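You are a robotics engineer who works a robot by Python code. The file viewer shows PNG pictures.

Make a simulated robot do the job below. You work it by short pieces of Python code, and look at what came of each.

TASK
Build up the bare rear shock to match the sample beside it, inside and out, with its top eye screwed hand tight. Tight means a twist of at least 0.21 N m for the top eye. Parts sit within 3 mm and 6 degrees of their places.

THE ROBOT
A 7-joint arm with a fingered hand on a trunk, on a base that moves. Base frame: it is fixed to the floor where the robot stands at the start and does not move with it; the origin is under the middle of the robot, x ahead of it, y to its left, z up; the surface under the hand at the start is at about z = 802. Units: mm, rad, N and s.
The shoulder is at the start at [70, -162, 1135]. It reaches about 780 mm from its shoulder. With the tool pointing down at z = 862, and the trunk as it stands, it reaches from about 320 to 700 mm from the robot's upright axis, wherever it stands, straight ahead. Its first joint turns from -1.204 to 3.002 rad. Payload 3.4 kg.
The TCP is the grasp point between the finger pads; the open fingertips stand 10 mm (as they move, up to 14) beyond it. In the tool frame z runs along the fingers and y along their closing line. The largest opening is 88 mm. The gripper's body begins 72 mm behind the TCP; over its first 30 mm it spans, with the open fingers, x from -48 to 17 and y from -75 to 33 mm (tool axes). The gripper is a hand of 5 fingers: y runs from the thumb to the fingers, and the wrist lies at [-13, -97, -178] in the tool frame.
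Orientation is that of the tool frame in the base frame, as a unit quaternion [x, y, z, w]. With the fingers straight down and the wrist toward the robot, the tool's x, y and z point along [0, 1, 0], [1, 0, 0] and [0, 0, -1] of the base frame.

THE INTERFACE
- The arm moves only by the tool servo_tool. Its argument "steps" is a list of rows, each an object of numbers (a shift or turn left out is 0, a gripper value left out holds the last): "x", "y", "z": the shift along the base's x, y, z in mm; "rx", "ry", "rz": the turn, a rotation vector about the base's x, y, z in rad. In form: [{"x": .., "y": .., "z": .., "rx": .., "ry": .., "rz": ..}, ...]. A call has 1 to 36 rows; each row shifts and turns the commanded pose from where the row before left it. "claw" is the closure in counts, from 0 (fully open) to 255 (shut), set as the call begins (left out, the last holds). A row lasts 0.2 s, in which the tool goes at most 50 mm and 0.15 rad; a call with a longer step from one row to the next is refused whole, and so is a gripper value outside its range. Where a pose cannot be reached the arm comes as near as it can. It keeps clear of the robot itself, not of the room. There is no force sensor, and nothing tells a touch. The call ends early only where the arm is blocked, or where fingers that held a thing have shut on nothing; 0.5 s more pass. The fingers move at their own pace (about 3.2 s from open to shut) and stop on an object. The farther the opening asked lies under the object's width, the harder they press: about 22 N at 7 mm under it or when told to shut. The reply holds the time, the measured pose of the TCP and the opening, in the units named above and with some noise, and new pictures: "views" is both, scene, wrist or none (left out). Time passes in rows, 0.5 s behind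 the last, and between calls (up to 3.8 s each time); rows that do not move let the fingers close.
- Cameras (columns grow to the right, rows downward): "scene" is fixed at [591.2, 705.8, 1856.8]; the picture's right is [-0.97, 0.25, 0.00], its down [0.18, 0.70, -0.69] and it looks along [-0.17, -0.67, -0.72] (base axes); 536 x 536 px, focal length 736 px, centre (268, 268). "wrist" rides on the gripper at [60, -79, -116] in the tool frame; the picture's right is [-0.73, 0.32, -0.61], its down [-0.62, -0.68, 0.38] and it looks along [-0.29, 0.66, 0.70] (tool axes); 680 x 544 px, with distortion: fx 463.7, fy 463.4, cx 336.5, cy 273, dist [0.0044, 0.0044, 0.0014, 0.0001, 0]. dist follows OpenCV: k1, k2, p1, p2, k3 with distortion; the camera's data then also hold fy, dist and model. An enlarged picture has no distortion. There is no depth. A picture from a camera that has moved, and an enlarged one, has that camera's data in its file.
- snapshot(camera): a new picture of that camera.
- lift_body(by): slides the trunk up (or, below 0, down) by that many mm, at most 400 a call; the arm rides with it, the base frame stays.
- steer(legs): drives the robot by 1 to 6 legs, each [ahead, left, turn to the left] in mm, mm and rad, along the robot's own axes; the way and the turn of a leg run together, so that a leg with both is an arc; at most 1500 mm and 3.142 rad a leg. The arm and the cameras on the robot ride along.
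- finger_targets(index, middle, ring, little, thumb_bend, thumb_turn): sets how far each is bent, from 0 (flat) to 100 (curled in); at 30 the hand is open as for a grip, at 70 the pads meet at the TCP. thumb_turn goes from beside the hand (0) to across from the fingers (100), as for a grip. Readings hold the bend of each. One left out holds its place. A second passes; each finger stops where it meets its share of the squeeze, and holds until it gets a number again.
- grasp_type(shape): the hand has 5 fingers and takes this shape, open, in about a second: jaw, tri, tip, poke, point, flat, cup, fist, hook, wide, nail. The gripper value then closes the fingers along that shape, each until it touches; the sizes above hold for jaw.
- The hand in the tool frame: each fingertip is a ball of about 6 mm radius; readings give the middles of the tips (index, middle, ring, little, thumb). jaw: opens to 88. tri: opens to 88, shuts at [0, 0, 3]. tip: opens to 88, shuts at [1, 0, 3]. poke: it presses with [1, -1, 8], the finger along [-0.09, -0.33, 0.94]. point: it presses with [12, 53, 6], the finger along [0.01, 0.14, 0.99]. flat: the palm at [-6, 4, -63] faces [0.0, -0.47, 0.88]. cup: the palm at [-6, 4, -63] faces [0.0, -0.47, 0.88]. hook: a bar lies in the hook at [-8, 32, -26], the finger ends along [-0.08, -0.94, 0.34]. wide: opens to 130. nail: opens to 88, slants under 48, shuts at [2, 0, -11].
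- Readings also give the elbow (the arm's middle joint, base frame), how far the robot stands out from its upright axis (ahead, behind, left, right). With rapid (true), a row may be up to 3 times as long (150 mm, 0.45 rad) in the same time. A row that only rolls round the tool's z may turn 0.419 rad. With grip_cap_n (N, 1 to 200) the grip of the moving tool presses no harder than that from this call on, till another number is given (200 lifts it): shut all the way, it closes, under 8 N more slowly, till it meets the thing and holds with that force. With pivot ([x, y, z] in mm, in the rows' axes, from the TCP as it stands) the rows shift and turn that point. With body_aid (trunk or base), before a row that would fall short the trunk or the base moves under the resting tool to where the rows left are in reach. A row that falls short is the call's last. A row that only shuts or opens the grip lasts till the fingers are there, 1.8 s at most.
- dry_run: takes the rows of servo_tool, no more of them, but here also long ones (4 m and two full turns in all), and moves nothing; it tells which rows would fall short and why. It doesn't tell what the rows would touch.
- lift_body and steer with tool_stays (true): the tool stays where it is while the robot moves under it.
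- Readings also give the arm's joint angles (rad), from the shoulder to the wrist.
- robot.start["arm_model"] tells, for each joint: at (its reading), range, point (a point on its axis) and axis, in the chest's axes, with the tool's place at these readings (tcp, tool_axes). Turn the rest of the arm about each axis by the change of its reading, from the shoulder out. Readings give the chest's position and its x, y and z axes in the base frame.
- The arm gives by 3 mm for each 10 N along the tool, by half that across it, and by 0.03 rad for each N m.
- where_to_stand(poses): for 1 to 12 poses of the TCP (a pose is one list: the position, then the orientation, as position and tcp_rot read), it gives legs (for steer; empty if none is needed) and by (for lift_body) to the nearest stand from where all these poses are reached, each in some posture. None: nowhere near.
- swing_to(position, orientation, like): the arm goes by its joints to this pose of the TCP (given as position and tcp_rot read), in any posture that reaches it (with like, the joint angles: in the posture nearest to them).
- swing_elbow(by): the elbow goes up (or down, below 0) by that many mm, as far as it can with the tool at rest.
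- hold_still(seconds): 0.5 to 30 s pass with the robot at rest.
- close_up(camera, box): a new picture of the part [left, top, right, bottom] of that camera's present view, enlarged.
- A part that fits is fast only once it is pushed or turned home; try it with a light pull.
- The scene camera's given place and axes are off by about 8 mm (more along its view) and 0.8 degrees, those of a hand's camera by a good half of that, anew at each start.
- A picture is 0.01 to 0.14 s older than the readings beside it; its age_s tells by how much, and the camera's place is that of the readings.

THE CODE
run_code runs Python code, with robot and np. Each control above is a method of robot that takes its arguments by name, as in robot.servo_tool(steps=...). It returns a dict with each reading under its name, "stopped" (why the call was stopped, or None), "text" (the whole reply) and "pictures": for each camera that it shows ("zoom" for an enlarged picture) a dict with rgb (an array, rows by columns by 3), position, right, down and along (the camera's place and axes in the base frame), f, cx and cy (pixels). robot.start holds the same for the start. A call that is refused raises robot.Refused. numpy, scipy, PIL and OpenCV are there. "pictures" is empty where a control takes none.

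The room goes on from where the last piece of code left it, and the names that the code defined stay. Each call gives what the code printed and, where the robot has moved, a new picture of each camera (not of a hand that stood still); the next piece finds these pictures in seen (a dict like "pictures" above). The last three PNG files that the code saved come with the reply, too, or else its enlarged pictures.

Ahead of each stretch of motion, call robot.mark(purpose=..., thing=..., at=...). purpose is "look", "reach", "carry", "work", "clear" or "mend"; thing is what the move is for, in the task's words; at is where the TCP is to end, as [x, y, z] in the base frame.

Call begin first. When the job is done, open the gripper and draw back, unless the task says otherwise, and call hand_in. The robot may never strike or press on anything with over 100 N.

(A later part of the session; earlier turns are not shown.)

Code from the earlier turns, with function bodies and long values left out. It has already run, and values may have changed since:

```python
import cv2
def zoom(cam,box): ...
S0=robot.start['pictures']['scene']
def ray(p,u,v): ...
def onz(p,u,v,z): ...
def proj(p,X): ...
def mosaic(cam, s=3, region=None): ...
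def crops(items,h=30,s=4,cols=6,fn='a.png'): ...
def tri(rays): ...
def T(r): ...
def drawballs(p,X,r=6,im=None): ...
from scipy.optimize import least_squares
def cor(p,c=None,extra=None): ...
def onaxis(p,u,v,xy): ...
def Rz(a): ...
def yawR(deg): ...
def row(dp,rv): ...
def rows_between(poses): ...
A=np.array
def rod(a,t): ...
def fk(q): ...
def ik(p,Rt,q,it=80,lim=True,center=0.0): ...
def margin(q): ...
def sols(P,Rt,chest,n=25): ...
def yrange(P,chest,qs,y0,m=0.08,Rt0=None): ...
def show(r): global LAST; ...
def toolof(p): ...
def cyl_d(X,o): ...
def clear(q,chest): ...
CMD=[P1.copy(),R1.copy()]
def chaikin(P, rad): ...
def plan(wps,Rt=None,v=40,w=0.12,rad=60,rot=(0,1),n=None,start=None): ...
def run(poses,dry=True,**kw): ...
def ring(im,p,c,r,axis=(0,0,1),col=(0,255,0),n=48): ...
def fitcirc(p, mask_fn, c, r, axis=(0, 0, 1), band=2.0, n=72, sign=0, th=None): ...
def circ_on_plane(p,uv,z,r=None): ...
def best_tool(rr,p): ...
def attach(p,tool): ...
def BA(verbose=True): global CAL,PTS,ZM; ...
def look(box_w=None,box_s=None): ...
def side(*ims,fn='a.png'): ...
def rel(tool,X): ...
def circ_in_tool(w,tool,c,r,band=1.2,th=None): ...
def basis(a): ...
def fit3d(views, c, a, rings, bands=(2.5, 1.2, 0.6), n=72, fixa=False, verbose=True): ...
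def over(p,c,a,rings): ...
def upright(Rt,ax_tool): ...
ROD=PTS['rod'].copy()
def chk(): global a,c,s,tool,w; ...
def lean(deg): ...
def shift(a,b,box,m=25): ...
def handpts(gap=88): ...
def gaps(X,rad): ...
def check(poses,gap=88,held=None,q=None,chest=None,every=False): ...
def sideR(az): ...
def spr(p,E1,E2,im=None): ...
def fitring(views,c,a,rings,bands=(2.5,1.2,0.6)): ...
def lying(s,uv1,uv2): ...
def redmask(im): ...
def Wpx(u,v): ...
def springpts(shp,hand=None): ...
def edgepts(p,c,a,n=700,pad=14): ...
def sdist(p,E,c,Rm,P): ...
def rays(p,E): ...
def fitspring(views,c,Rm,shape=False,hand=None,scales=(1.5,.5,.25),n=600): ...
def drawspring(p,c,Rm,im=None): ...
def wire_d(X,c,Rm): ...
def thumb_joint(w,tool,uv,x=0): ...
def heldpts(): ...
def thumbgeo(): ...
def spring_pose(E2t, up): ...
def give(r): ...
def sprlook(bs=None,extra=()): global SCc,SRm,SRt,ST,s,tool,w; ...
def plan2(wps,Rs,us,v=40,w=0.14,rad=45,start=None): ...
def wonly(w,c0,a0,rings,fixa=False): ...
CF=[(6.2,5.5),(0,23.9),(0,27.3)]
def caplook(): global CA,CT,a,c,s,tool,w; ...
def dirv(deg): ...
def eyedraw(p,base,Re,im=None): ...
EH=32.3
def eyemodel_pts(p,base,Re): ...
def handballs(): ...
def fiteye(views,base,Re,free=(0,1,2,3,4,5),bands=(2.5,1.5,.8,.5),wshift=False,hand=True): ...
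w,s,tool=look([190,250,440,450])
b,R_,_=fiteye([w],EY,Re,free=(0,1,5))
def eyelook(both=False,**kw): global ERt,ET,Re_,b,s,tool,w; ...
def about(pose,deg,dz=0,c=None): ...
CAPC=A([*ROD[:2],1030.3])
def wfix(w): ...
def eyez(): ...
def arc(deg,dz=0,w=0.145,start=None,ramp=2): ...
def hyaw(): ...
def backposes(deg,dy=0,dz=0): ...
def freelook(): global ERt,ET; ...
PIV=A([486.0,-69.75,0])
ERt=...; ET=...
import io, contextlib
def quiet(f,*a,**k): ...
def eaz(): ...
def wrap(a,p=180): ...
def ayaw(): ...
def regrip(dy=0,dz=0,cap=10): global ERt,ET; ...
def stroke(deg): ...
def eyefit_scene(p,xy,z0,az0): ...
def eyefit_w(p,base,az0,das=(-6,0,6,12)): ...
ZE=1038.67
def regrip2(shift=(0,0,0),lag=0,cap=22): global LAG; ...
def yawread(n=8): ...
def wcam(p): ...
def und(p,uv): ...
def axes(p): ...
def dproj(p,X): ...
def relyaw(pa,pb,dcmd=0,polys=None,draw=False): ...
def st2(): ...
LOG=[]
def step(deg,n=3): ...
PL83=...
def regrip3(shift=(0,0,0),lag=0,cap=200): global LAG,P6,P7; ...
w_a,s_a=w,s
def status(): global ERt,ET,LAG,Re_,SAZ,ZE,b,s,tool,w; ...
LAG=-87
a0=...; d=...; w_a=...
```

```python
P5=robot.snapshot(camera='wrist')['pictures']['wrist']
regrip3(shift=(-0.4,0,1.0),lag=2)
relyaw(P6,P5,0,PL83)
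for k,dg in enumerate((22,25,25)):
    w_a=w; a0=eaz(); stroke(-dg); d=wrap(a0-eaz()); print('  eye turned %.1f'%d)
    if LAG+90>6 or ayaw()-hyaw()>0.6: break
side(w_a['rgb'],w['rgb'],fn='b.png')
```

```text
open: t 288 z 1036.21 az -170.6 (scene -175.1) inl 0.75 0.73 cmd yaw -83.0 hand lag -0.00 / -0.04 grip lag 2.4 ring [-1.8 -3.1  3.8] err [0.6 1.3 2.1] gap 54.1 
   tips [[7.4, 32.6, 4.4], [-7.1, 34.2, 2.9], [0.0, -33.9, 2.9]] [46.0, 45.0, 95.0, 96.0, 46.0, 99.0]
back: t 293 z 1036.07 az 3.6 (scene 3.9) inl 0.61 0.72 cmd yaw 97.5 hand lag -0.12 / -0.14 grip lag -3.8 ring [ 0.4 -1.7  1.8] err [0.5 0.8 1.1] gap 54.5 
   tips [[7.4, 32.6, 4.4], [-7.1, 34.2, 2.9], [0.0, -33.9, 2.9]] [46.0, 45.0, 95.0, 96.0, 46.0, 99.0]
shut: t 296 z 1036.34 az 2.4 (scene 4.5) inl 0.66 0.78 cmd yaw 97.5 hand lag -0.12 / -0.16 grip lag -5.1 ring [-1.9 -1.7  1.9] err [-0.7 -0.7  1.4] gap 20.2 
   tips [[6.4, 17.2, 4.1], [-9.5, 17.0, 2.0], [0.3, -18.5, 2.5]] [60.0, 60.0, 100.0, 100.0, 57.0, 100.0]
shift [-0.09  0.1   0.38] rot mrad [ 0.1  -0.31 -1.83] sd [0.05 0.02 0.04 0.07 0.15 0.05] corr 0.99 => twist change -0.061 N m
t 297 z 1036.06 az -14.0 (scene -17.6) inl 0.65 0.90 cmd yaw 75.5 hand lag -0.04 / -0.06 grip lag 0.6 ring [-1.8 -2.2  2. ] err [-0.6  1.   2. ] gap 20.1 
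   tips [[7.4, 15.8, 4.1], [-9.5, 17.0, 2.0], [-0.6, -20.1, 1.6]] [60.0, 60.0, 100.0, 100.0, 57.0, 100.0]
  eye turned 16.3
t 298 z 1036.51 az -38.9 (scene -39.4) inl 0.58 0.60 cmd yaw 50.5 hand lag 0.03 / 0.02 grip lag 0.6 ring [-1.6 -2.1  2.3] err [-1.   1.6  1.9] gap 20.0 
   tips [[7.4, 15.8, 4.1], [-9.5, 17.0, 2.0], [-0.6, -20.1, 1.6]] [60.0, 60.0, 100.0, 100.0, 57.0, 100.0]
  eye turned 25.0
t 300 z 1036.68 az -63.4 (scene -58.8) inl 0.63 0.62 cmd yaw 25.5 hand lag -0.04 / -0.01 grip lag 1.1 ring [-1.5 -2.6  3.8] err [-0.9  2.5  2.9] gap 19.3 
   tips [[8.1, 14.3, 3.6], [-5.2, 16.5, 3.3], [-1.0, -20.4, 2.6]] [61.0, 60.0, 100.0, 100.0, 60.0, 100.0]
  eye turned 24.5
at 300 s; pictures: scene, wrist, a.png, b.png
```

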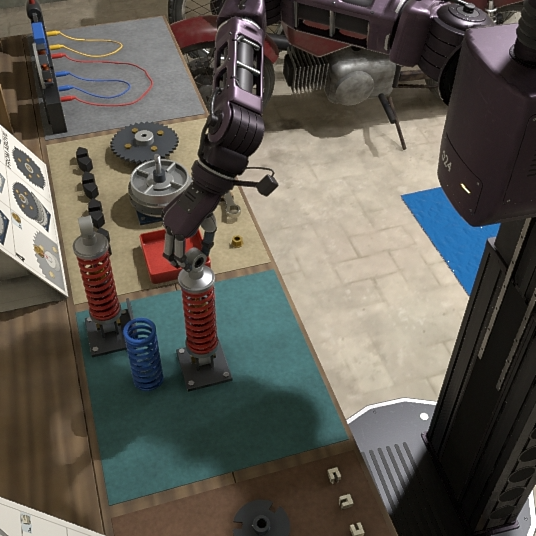

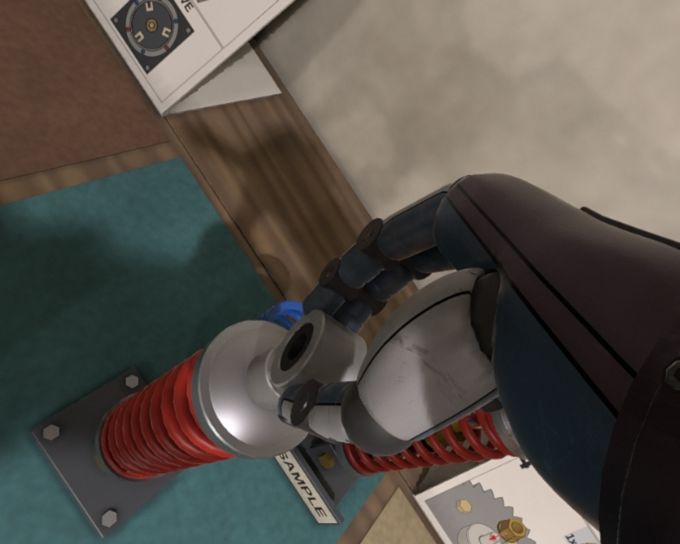

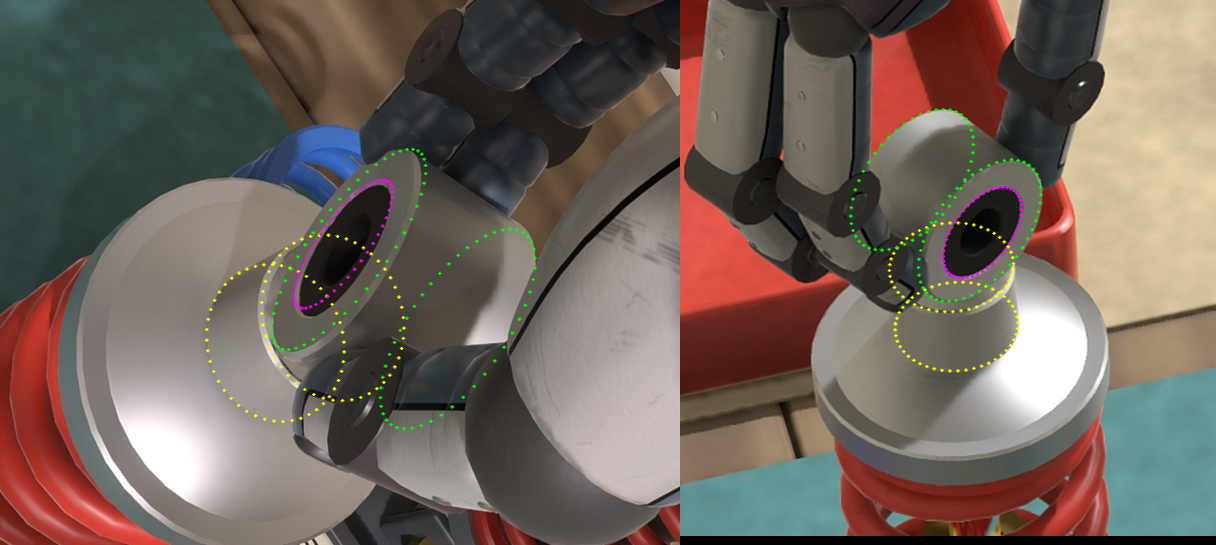

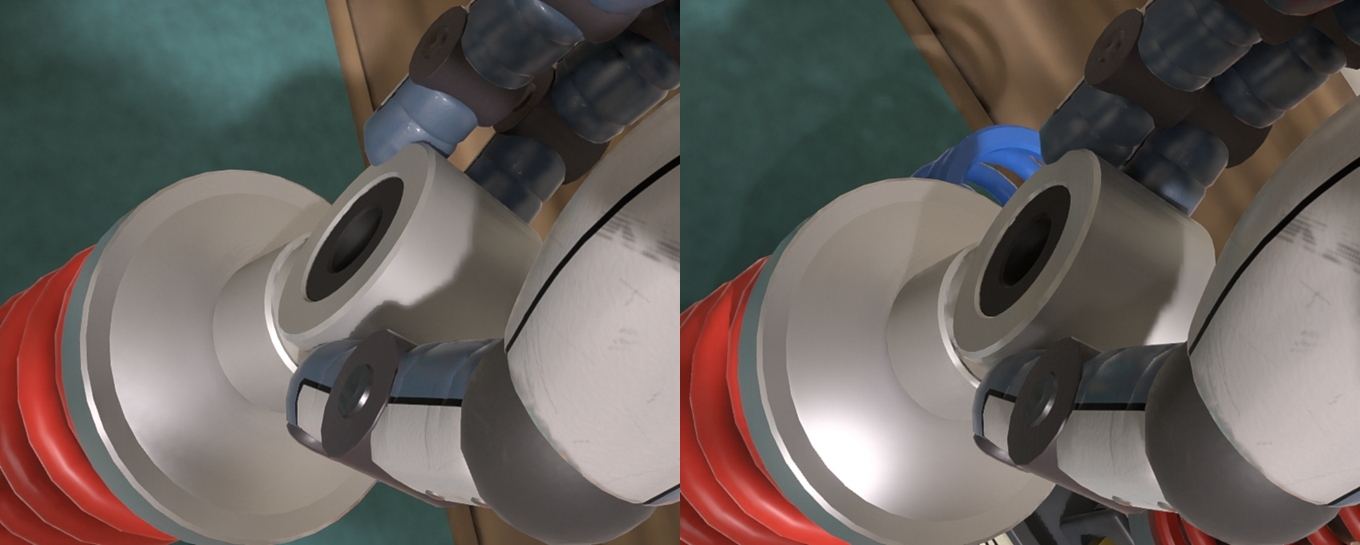

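```python
def snapw(): return robot.snapshot(camera='wrist')['pictures']['wrist']
def step(deg,n=3):
    global w_a,s_a
    w_a,s_a=w,s; a0=SAZ
    ps=[about(tuple(CMD),deg*(i+1)/n,0,PIV) for i in range(n)]
    robot.mark(purpose='work',thing='top eye',at=[float(x) for x in ps[-1][0]])
    r=quiet(run,ps); assert r
    status(); print('  eye turned (scene) %.1f, lag %.1f'%(wrap(a0-SAZ),wrap(SAZ+90-hyaw())))
    LOG.append((hyaw(),SAZ,snapw())); side(s_a['rgb'],s['rgb'],fn='b.png'); return wrap(a0-SAZ)
LOG=[(hyaw(),SAZ,snapw())]; LAG=-83
d=step(-8)
```

```text
t 301 z 1036.63 az -68.1 (scene -68.4) inl 0.66 0.60 cmd yaw 17.5 hand lag -0.30 / -0.32 grip lag 4.4 ring [-1.4 -2.7  3.3] err [-0.9  2.3  2.6] gap 19.2 
   tips [[8.1, 14.3, 3.6], [-5.2, 16.5, 3.3], [0.8, -20.1, 3.2]] [61.0, 60.0, 100.0, 100.0, 57.0, 100.0]
  eye turned (scene) 9.6, lag 4.1
at 301 s; pictures: scene, wrist, a.png, b.png
```

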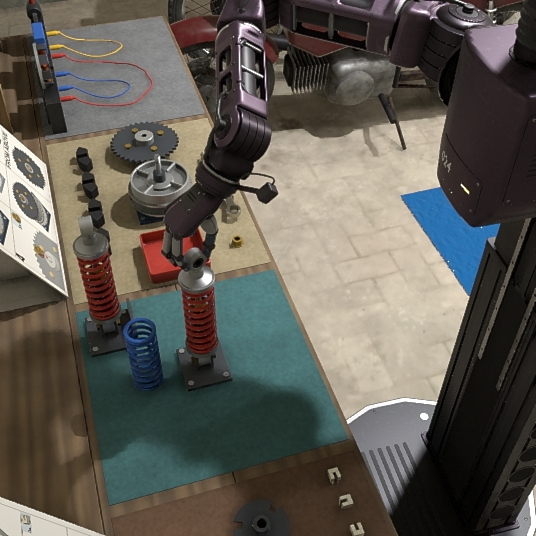

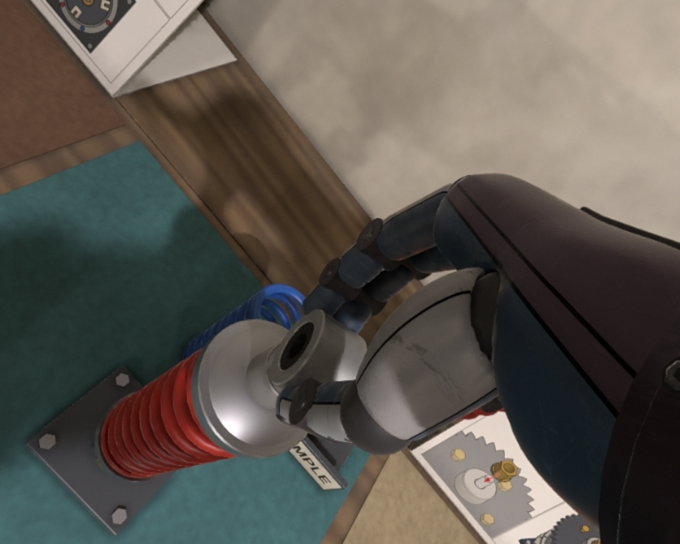

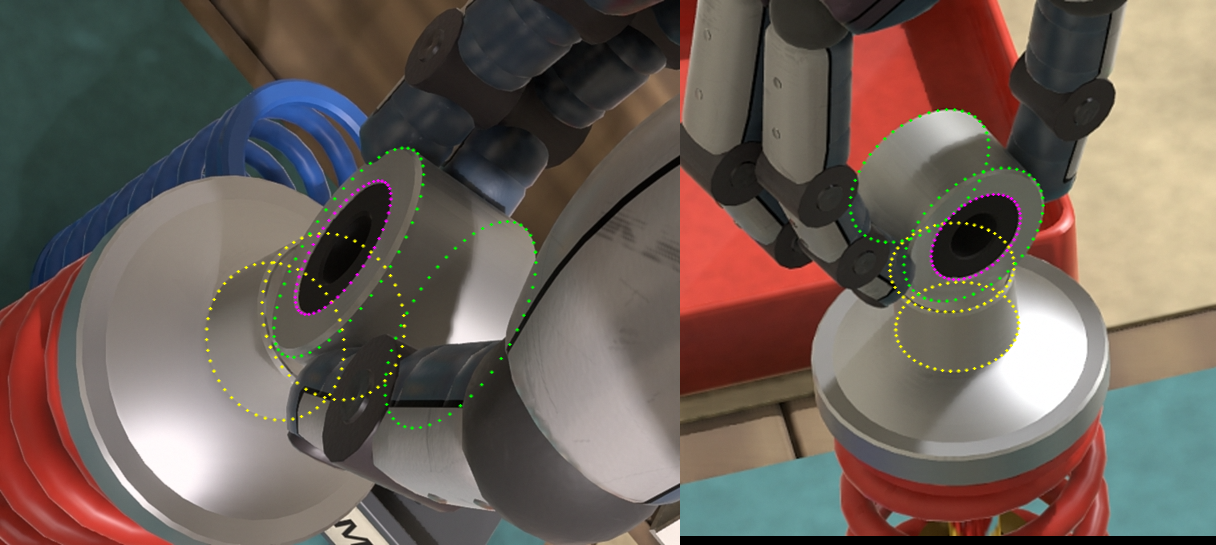

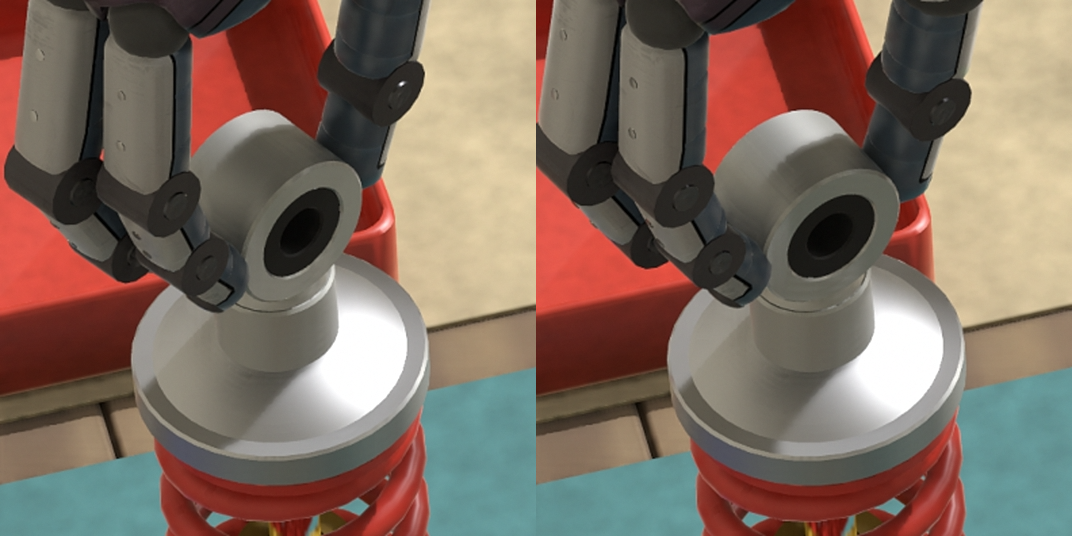

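```python
from scipy.ndimage import map_coordinates
def profile(p,c,r_,zs,span=35):
    a0=np.arctan2(*(p['position']-c)[[1,0]]); th=a0+np.radians(np.linspace(-span,span,61))
    out=[]
    g=p['rgb'].astype(float).mean(2)
    for z in zs:
        X=np.c_[c[0]+r_*np.cos(th),c[1]+r_*np.sin(th),np.full(len(th),c[2]+z)]; uv=proj(p,X)-.5
        out.append(map_coordinates(g,[uv[:,1],uv[:,0]],order=1))
    return A(out)
def capfit(p,c0):
    c,_=fit3d([p],c0,[0,0,1],CF[1:],fixa=True,bands=(2,1,.5),verbose=False)
    o,d=ray(p,*proj(p,c)[0]); return o+d*(1030.3-o[2])/d[2]
u,v=proj(cor(S0),A([636,-180.5,1052]))[0]
ssc=cor(zoom('scene',[int(u-33),int(v-33),int(u+33),int(v+33)]))
cs=capfit(ssc,A([636,-180.5,1030.3])); cm=capfit(s,CAPC); print(cs,cm)
zs=np.arange(26,0,-0.05); ims=[]
for p,c in ((ssc,cs),(s,cm)):
    pr=profile(p,c,11.5,zs,60); gr=np.abs(np.gradient(cv2.GaussianBlur(pr,(0,0),1.5),axis=0))[:,12:49].mean(1)
    from scipy.signal import find_peaks
    k,_=find_peaks(gr,prominence=.25); print([(round(zs[i],2),round(gr[i],1)) for i in k])
    ims.append(np.repeat(cv2.resize(pr,(400,520))[...,None],3,2).clip(0,255).astype(np.uint8))
side(*ims)
```

```text
[ 636.224 -180.513 1030.3  ] [ 485.255  -68.904 1030.3  ]
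[(np.float64(23.1), np.float64(1.8)), (np.float64(22.5), np.float64(2.8)), (np.float64(21.3), np.float64(1.9)), (np.float64(6.2), np.float64(0.5)), (np.float64(2.25), np.float64(0.3))]
[(np.float64(24.7), np.float64(0.8)), (np.float64(22.5), np.float64(2.8)), (np.float64(21.9), np.float64(2.5)), (np.float64(20.75), np.float64(0.8)), (np.float64(5.9), np.float64(2.2)), (np.float64(4.35), np.float64(0.7))]
at 301 s; pictures: a.png
```

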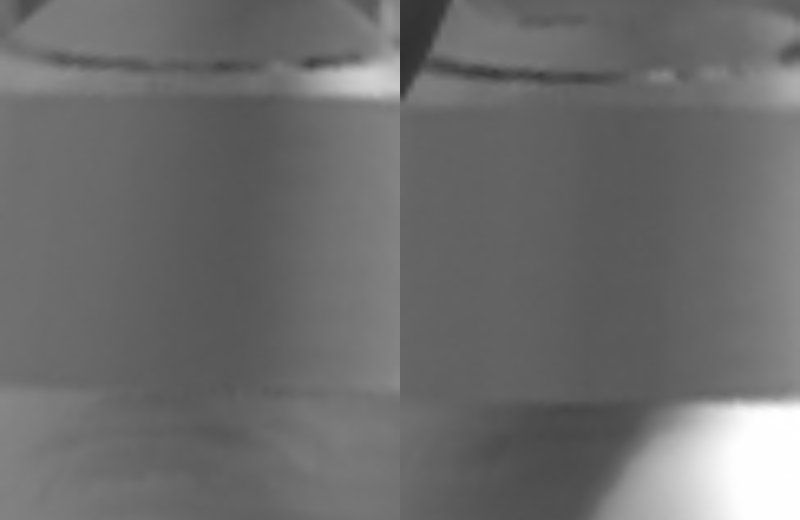

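```python
u,v=proj(cor(S0),A([*ROD[:2],960]))[0]; BOXS=[int(u-50),int(v-50),int(u+50),int(v+50)]
sp0=zoom('scene',BOXS)
for k in range(4):
    w_a,s_a=w,s; a0=SAZ; stroke(-min(25,hyaw()+83)); d=wrap(a0-SAZ); print('  eye turned (scene) %.1f lag %.1f'%(d,wrap(SAZ+90-hyaw())),'cap',capfit(s,CAPC))
    LOG.append((hyaw(),SAZ,snapw()))
    if -45<hyaw()<-25:
        pw=wcam(LOG[-1][2]); u,v=proj(pw,A([636,-180.5,1050]))[0]; SW=zoom('wrist',[int(u-75),int(v-60),int(u+75),int(v+60)])
    if wrap(SAZ+90-hyaw())>8 or ayaw()-hyaw()>0.6: break
sp1=zoom('scene',BOXS)
side(sp0['rgb'],sp1['rgb'],fn='b.png')
```

```text
t 303 z 1036.59 az -95.1 (scene -95.8) inl 0.65 0.67 cmd yaw -7.5 hand lag 0.00 / -0.01 grip lag 2.5 ring [-1.2 -2.7  4.1] err [-0.4  1.   3.5] gap 19.0 
   tips [[6.8, 16.2, 2.8], [-6.0, 16.0, 3.0], [2.2, -19.7, 2.6]] [61.0, 60.0, 100.0, 100.0, 57.0, 100.0]
  eye turned (scene) 27.4 lag 1.7 cap [ 485.253  -68.875 1030.3  ]
t 304 z 1036.49 az -117.2 (scene -117.3) inl 0.68 0.69 cmd yaw -32.5 hand lag -0.22 / -0.21 grip lag 5.4 ring [-1.5 -2.4  3.6] err [0.5 1.9 2.7] gap 19.0 
   tips [[7.9, 15.0, 2.7], [-5.5, 16.9, 3.6], [0.0, -20.2, 2.0]] [61.0, 60.0, 100.0, 100.0, 57.0, 100.0]
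  eye turned (scene) 21.5 lag 5.2 cap [ 485.268  -68.81  1030.3  ]
t 306 z 1036.26 az -139.1 (scene -139.3) inl 0.69 0.66 cmd yaw -57.5 hand lag 0.43 / 0.42 grip lag 8.4 ring [-2.4 -2.4  3.2] err [1.1 2.6 2.6] gap 19.8 
   tips [[7.1, 15.0, 3.2], [-7.8, 16.6, 4.2], [-1.2, -20.0, 1.6]] [62.0, 60.0, 100.0, 100.0, 60.0, 100.0]
  eye turned (scene) 21.9 lag 8.3 cap [ 485.246  -68.775 1030.3  ]
at 306 s; pictures: scene, wrist, a.png, b.png
```

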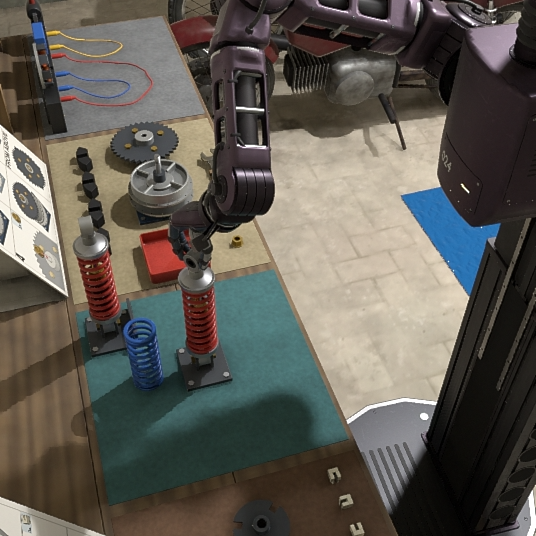

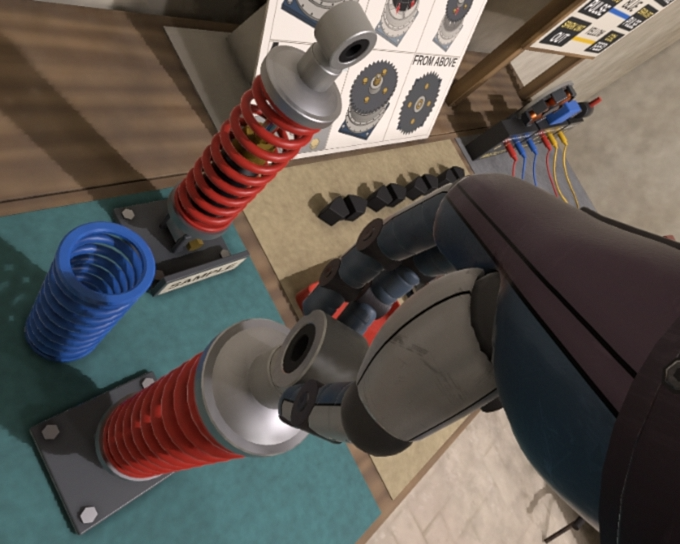

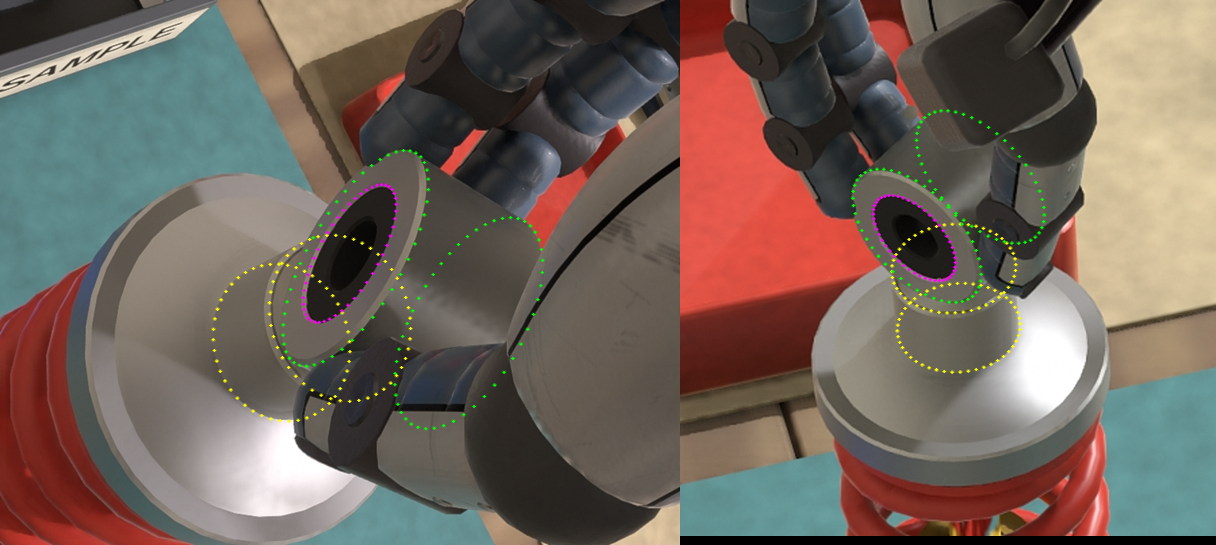

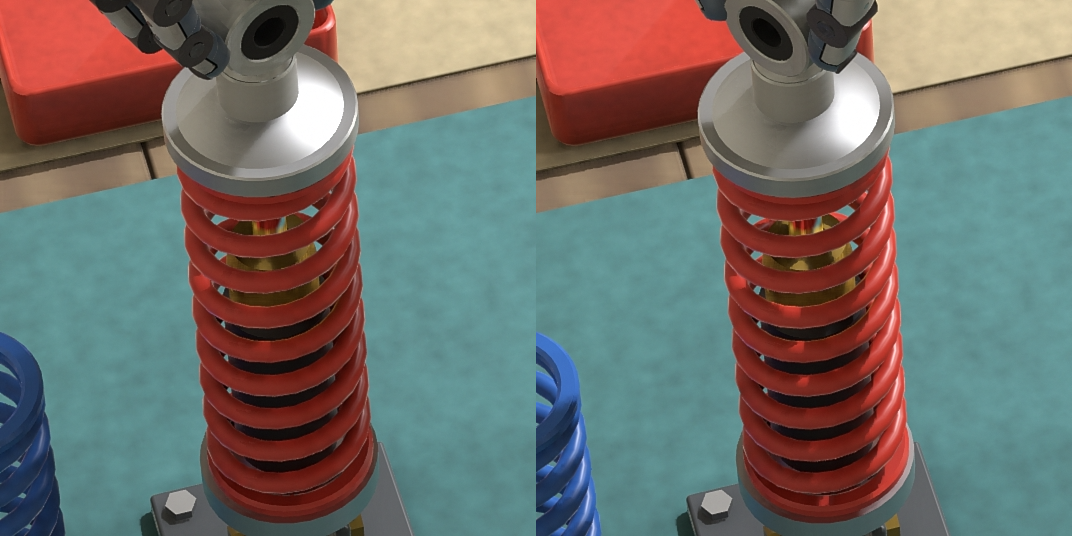

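```python
for k in range(3):
    d=step(-8); print('cap',capfit(s,CAPC))
    if wrap(SAZ+90-hyaw())>12: break
```

```text
t 307 z 1035.98 az -145.3 (scene -144.6) inl 0.68 0.63 cmd yaw -65.5 hand lag 0.62 / 0.61 grip lag 10.3 ring [-2.  -2.8  2.5] err [1.5 1.7 2.3] gap 19.8 
   tips [[8.0, 15.3, 3.2], [-7.8, 16.6, 4.2], [-1.2, -20.0, 1.6]] [62.0, 59.0, 100.0, 100.0, 60.0, 100.0]
  eye turned (scene) 5.4, lag 10.9
cap [ 485.244  -68.765 1030.3  ]
t 308 z 1036.09 az -150.9 (scene -152.2) inl 0.69 0.59 cmd yaw -73.5 hand lag 0.68 / 0.60 grip lag 12.6 ring [-2.5 -2.8  3.3] err [1.3 2.3 3.1] gap 19.8 
   tips [[7.6, 14.5, 2.5], [-7.1, 18.4, 4.3], [-1.2, -20.0, 1.6]] [62.0, 59.0, 100.0, 100.0, 60.0, 100.0]
  eye turned (scene) 7.5, lag 11.4
cap [ 485.239  -68.765 1030.3  ]
t 309 z 1036.13 az -163.4 (scene -154.1) inl 0.70 0.65 cmd yaw -81.5 hand lag 0.04 / 0.03 grip lag 8.2 ring [ 2.2 -0.4  5.1] err [-4.1  3.7  4. ] gap 19.2 
   tips [[6.5, 16.1, 3.6], [-8.5, 5.0, -2.0], [1.9, -18.0, 2.5]] [60.0, 72.0, 100.0, 100.0, 58.0, 100.0]
  eye turned (scene) 2.0, lag 17.4
cap [ 485.253  -68.754 1030.3  ]
at 309 s; pictures: scene, wrist, a.png, b.png
```

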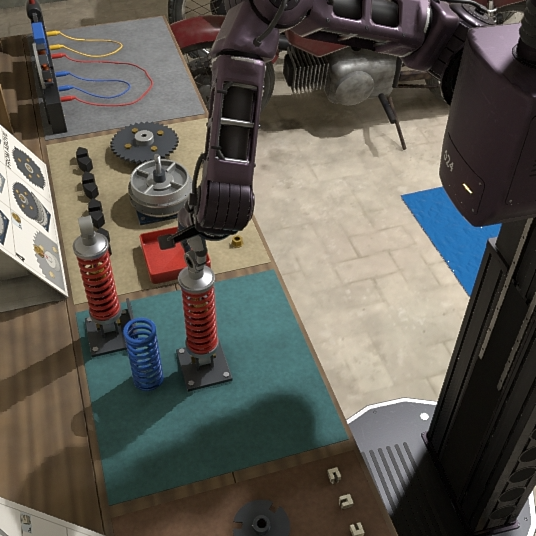

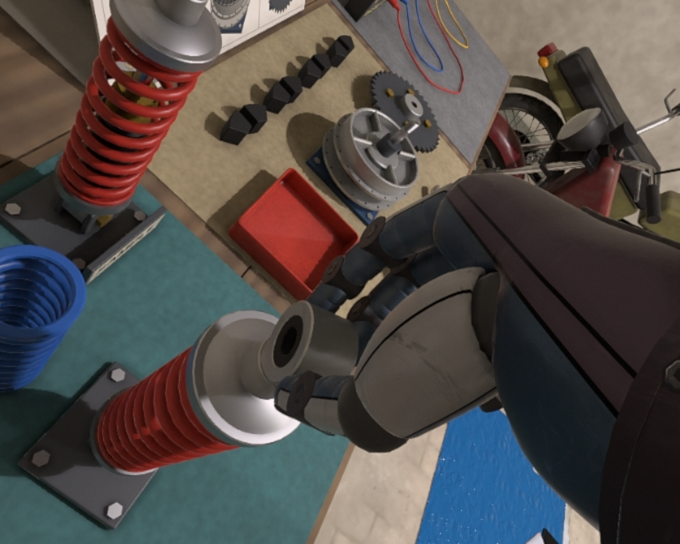

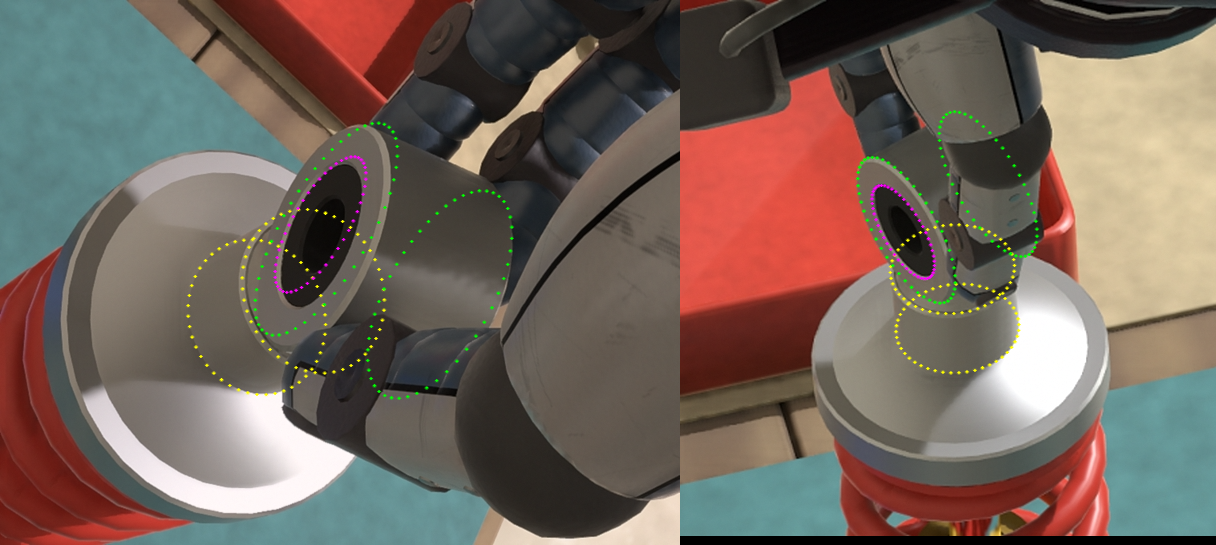

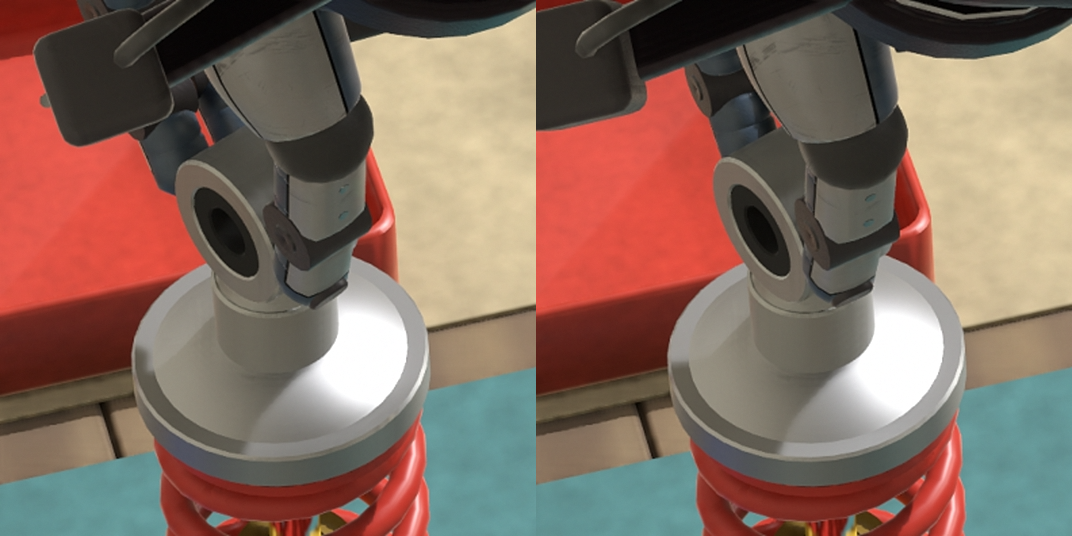

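```python
def szoom(X,h=33):
    u,v=proj(cor(S0),A(X,float))[0]; return cor(zoom('scene',[int(u-h),int(v-h),int(u+h),int(v+h)]))
lo_s=szoom([636.2,-180.5,868],30); lo_m=szoom([*ROD[:2],868],30)
def unwrap(p,c,r_,zs,span=80):
    return profile(p,A([*c[:2],0.]),r_,zs,span)
side(lo_s['rgb'],lo_m['rgb'],SW['rgb'])
for i in range(1,len(LOG)): print(LOG[i][0],LOG[i][1])
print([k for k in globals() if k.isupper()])
```

```text
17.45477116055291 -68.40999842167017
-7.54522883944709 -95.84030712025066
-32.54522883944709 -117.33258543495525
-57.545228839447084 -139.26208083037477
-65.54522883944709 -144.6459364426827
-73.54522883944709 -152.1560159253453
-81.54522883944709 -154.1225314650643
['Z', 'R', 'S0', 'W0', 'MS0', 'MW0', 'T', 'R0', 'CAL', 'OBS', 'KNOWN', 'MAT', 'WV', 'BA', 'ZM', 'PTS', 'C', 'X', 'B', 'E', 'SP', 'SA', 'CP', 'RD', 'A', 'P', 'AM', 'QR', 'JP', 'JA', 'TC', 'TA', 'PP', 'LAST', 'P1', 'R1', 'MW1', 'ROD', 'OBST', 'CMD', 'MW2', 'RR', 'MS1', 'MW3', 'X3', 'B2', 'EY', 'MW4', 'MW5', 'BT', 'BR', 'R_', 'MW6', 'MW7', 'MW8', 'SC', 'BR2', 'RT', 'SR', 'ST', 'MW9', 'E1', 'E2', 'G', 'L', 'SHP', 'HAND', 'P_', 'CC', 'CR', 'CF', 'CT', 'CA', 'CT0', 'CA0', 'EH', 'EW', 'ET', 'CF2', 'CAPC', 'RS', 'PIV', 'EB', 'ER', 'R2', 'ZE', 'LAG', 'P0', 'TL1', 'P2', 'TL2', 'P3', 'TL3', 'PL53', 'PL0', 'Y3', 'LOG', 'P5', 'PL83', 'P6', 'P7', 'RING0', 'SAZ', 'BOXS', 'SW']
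at 309 s; pictures: a.png
```

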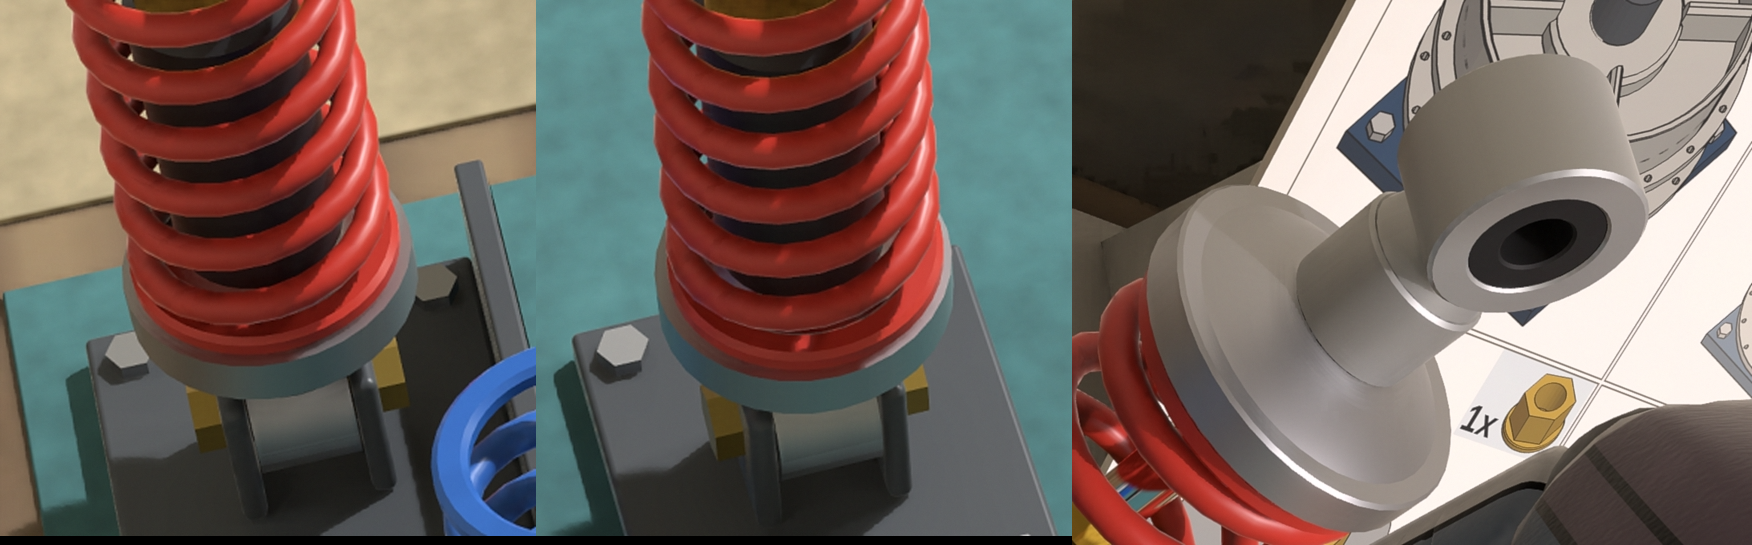

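```python
def seatpts(p,c,r_=30.,z0=864,band=3):
    a0=np.arctan2(*(p['position']-A([*c[:2],0]))[[1,0]]); th=a0+np.radians(np.linspace(-65,65,53)); g=cv2.GaussianBlur(p['rgb'].astype(np.float32),(0,0),1); out=[]
    zs=np.linspace(z0-band,z0+band,81)
    for t in th:
        X=np.c_[np.full(81,c[0]+r_*np.cos(t)),np.full(81,c[1]+r_*np.sin(t)),zs]; uv=proj(p,X)
        val=cv2.remap(g,(uv[None,:,0]-.5).astype(np.float32),(uv[None,:,1]-.5).astype(np.float32),cv2.INTER_LINEAR)[0]
        out.append(uv[np.linalg.norm(np.gradient(val,axis=0),axis=1).argmax()])
    return A(out)
def onz(p,uv,z):
    D=A([ray(p,*x)[1] for x in uv]); return p['position']+D*((z-p['position'][2])/D[:,2])[:,None]
def circ(X,c0,r_=None):
    f=lambda x:np.linalg.norm(X[:,:2]-x[:2],axis=1)-(x[2] if r_ is None else r_)
    so=least_squares(f,[*c0[:2],30.],loss='cauchy',f_scale=.15); return so.x,np.mean(np.abs(so.fun)<.2)
# first guess from hand-picked points of the lower edge
for p,pts,c in ((lo_m,[(135,335),(200,397),(275,413),(350,395),(405,335)],ROD),(lo_s,[(143,340),(200,389),(265,398),(340,382),(405,325)],[636.2,-180.5])):
    print(circ(onz(p,pts,864),A(c)))
im=[];res={}
for nm,p,pts,c in (('m',lo_m,[(135,335),(200,397),(275,413),(350,395),(405,335)],ROD),('s',lo_s,[(143,340),(200,389),(265,398),(340,382),(405,325)],[636.2,-180.5])):
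    x,_=circ(onz(p,pts,864),A(c))
    for band in (2.5,1.2,.8):
        uv=seatpts(p,x,x[2],864,band); x,inl=circ(onz(p,uv,864),x)
    print(nm,x,inl); res[nm]=(p,uv,x); I=p['rgb'].copy()
    for q_ in uv: cv2.circle(I,tuple(int(t) for t in q_),1,(0,255,0),-1)
    im.append(I)
rr_=(res['m'][2][2]+res['s'][2][2])/2
from scipy.optimize import brentq
zz=brentq(lambda z:circ(onz(lo_m,res['m'][1],z),ROD,rr_)[0][1]-ROD[1],861,868); print('seat edge z',zz,'r',rr_)
cxm=circ(onz(lo_m,res['m'][1],zz),ROD,rr_)[0]; cxs=circ(onz(lo_s,res['s'][1],zz),A([636.2,-180.5]),rr_)[0]; print(cxm,cxs)
for nm,p,c in (('sample',ssc,cxs),('mine',s,cxm)):
    zs=np.arange(1056,1032,-0.05); pr=profile(p,A([*c[:2],0]),11.5,zs,60); gr=np.abs(np.gradient(cv2.GaussianBlur(pr,(0,0),1.5),axis=0))[:,10:40].mean(1)
    k,_=find_peaks(gr,prominence=.25); print(nm,'neck',[(float(round(zs[i],2)),float(round(gr[i],1))) for i in k])
    cc=capfit(p,A([*c[:2],1030.3])); o,d=ray(p,*proj(p,cc)[0]); print('   cap rim',o+d*(c[1]-o[1])/d[1])
side(*im)
```

```text
(array([483.967, -67.341,  28.148]), np.float64(0.6))
(array([ 635.423, -178.867,   27.552]), np.float64(0.8))
m [485.498 -67.173  27.874] 0.9622641509433962
s [ 636.073 -179.04    27.819] 0.8490566037735849
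seat edge z 861.8556840706351 r 27.846039172431567
[485.301 -68.741  30.   ] [ 636.184 -180.917   30.   ]
sample neck [(1053.0, 2.1), (1052.4, 2.8), (1051.25, 1.6), (1036.35, 0.4), (1034.05, 0.4)]
   cap rim [ 636.288 -180.917 1029.965]
mine neck [(1055.15, 0.6), (1052.7, 2.3), (1052.1, 2.8), (1050.9, 1.6), (1036.1, 0.6), (1034.1, 0.6)]
   cap rim [ 485.316  -68.741 1030.358]
at 309 s; pictures: a.png
```

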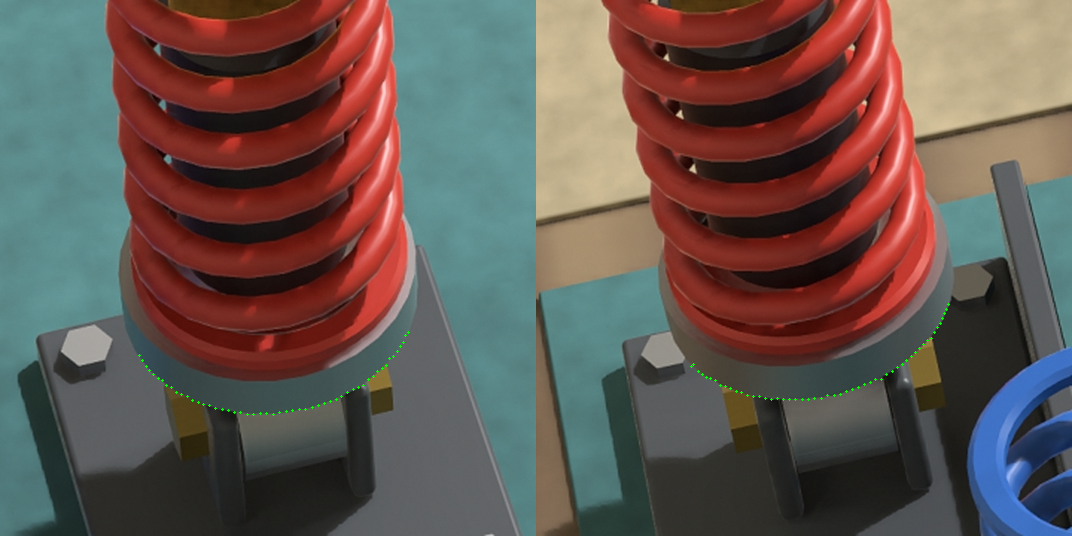

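```python
ps=arc(192.5); n=len(ps)
ps=[(p+A([0,0,32.])*np.clip((i+1)/8,0,1),Rm) for i,(p,Rm) in enumerate(ps)]
check(ps,gap=52); t=robot.dry_run(steps=rows_between([tuple(CMD)]+ps))['text']; print(t)
assert t.startswith('every')
robot.mark(purpose='work',thing='top eye',at=[float(x) for x in ps[-1][0]])
r=quiet(run,[tuple(CMD)],dry=False,claw=95); print(r['finger_gap'],r['bend']); assert r['finger_gap']>46 and r['bend'][1]<50
LAG=-73; status(); P8=snapw(); Y8=hyaw(); AZ_SEAT=SAZ
for e in LOG[-3:]: print('yaw %.1f'%e[0],end=' '); relyaw(P8,e[2],e[0]-Y8,PL83)
r=run(ps)
r=show(robot.grasp_type(shape='tip'))
```

```text
{'rod': (26, 0), 'blue': (142, 0), 'samp': (101, 10), 'hub': (375, 0), 'tray': (268, 0), 'spring': (27, 0), 'table': (261, 0)} joint margin 0.10
every row is in reach
fingertips at the last pose, as now bent (base frame): [[471.0, -54.0, 1101.0], [490.0, -59.0, 1106.0], [505.0, -63.0, 1159.0], [515.0, -60.0, 1164.0], [488.0, -85.0, 1102.0]]
56.0 [45.0, 44.0, 96.0, 98.0, 45.0, 99.0]
t 310 z 1036.37 az -154.3 (scene -154.2) inl 0.75 0.61 cmd yaw -81.5 hand lag -0.31 / -0.32 grip lag 17.2 ring [-1.4 -2.6  3.7] err [0.2 2.2 3.1] gap 56.0 
   tips [[7.5, 32.8, 4.0], [-7.9, 34.0, 2.7], [-0.3, -34.7, 2.4]] [45.0, 44.0, 96.0, 98.0, 45.0, 99.0]
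yaw -65.5 shift [ 1.01 -0.08 -0.18] rot mrad [ 5.69  2.56 14.15] sd [0.15 0.06 0.13 0.26 0.47 0.18] corr 0.84 => twist change 0.472 N m
yaw -73.5 shift [ 1.05 -0.09  0.17] rot mrad [ 2.03  4.72 15.16] sd [0.11 0.04 0.09 0.17 0.33 0.12] corr 0.93 => twist change 0.505 N m
yaw -81.5 shift [-3.96  1.34  0.85] rot mrad [-1.72  1.76  6.09] sd [0.07 0.03 0.07 0.12 0.22 0.08] corr 0.98 => twist change 0.203 N m
t 316.0 pos [ 484.   -66.6 1104.5] yaw 110.87 z [-0.013 -0.005 -1.   ] gap 56.0 stopped None 
 q [1.627, 0.628, -1.78, 1.471, 2.26, -1.166, -1.283] chest [1.4, -1.9, 1317.3] 
 bend [45.0, 44.0, 95.0, 96.0, 45.0, 99.0] tips [[7.5, 32.8, 4.0], [-7.9, 34.0, 2.7], [-21.8, -5.9, -46.7], [-30.6, -7.0, -52.5], [-0.3, -34.7, 2.4]]
 rows 25 err [-0.278  1.664  3.   ] [ 0.66   3.745 -1.554] elbow [336.6, -324.0, 1324.4]
t 316.9 pos [ 484.1  -66.3 1104.6] yaw 110.73 z [-0.011 -0.006 -1.   ] gap 77.2 stopped None 
 q [1.628, 0.628, -1.78, 1.471, 2.258, -1.164, -1.279] chest [1.3, -1.9, 1317.3] 
 bend [32.0, 92.0, 95.0, 96.0, 33.0, 97.0] tips [[1.4, 49.0, 2.6], [-7.6, -2.4, -38.1], [-21.8, -5.9, -46.7], [-30.6, -7.0, -52.5], [-0.2, -49.7, 1.6]]
at 317 s; pictures: scene, wrist, a.png
```

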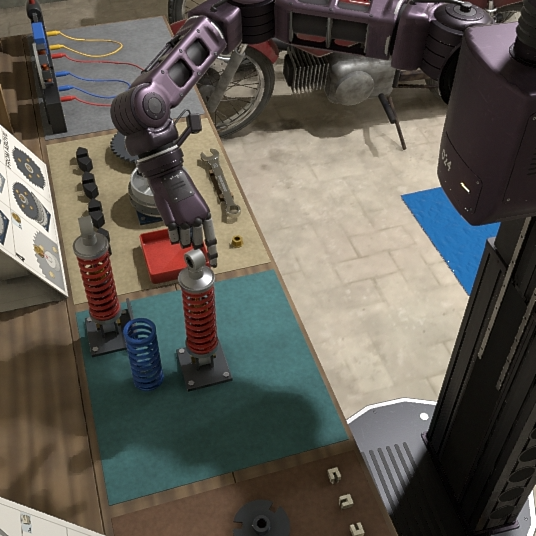

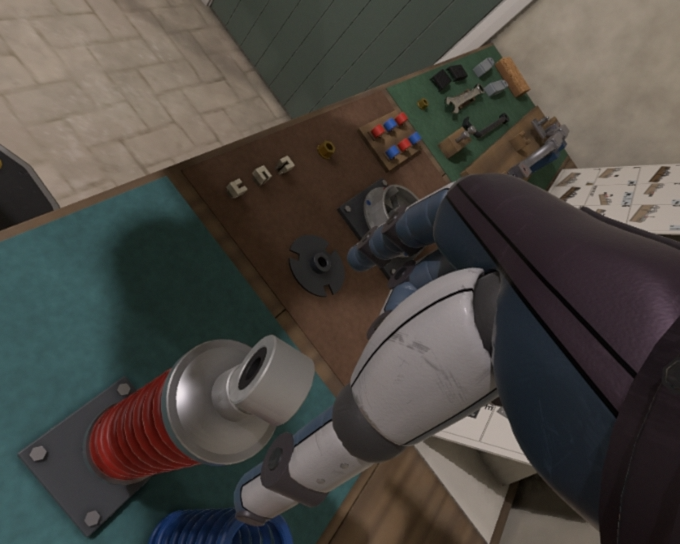

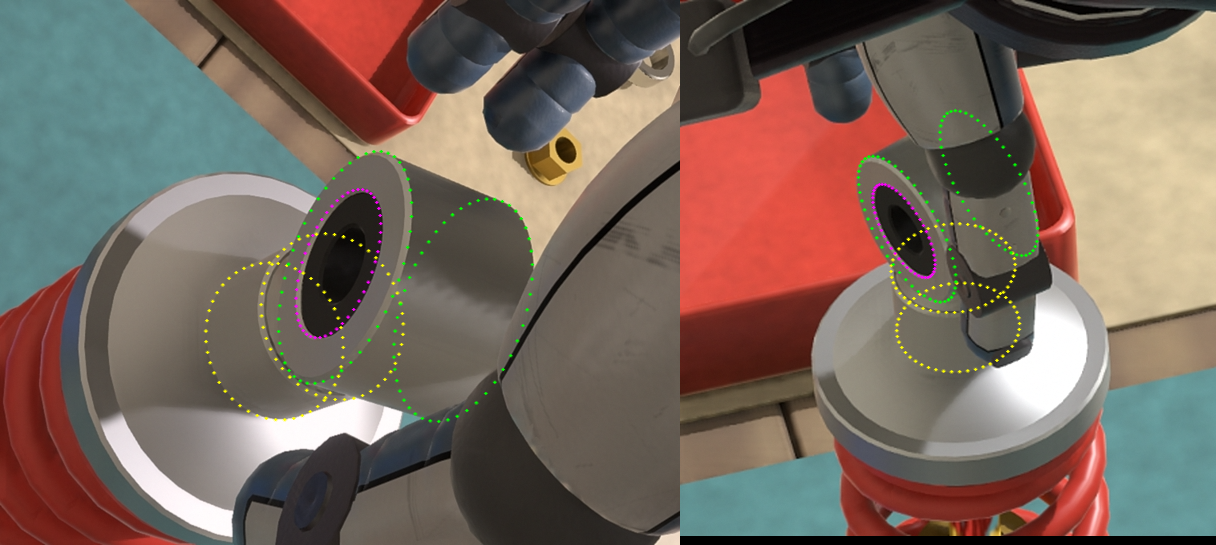

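```python
tl=T(LAST); z1=szoom(tl[0]+[0,0,0],45); I=z1['rgb'].copy()
for X_ in ([-7.6,25,-20],[-7.6,25,-10],[-7.6,0,-20],[-7.6,0,-10],[1.4,49,2.6]):
    cv2.circle(I,tuple(int(t) for t in proj(z1,tl[0]+tl[1]@A(X_))[0]),3,(0,255,0),-1)
z2=zoom('wrist',[200,200,500,440])
side(I,z2['rgb'])
```

```text
at 319 s; pictures: a.png
```

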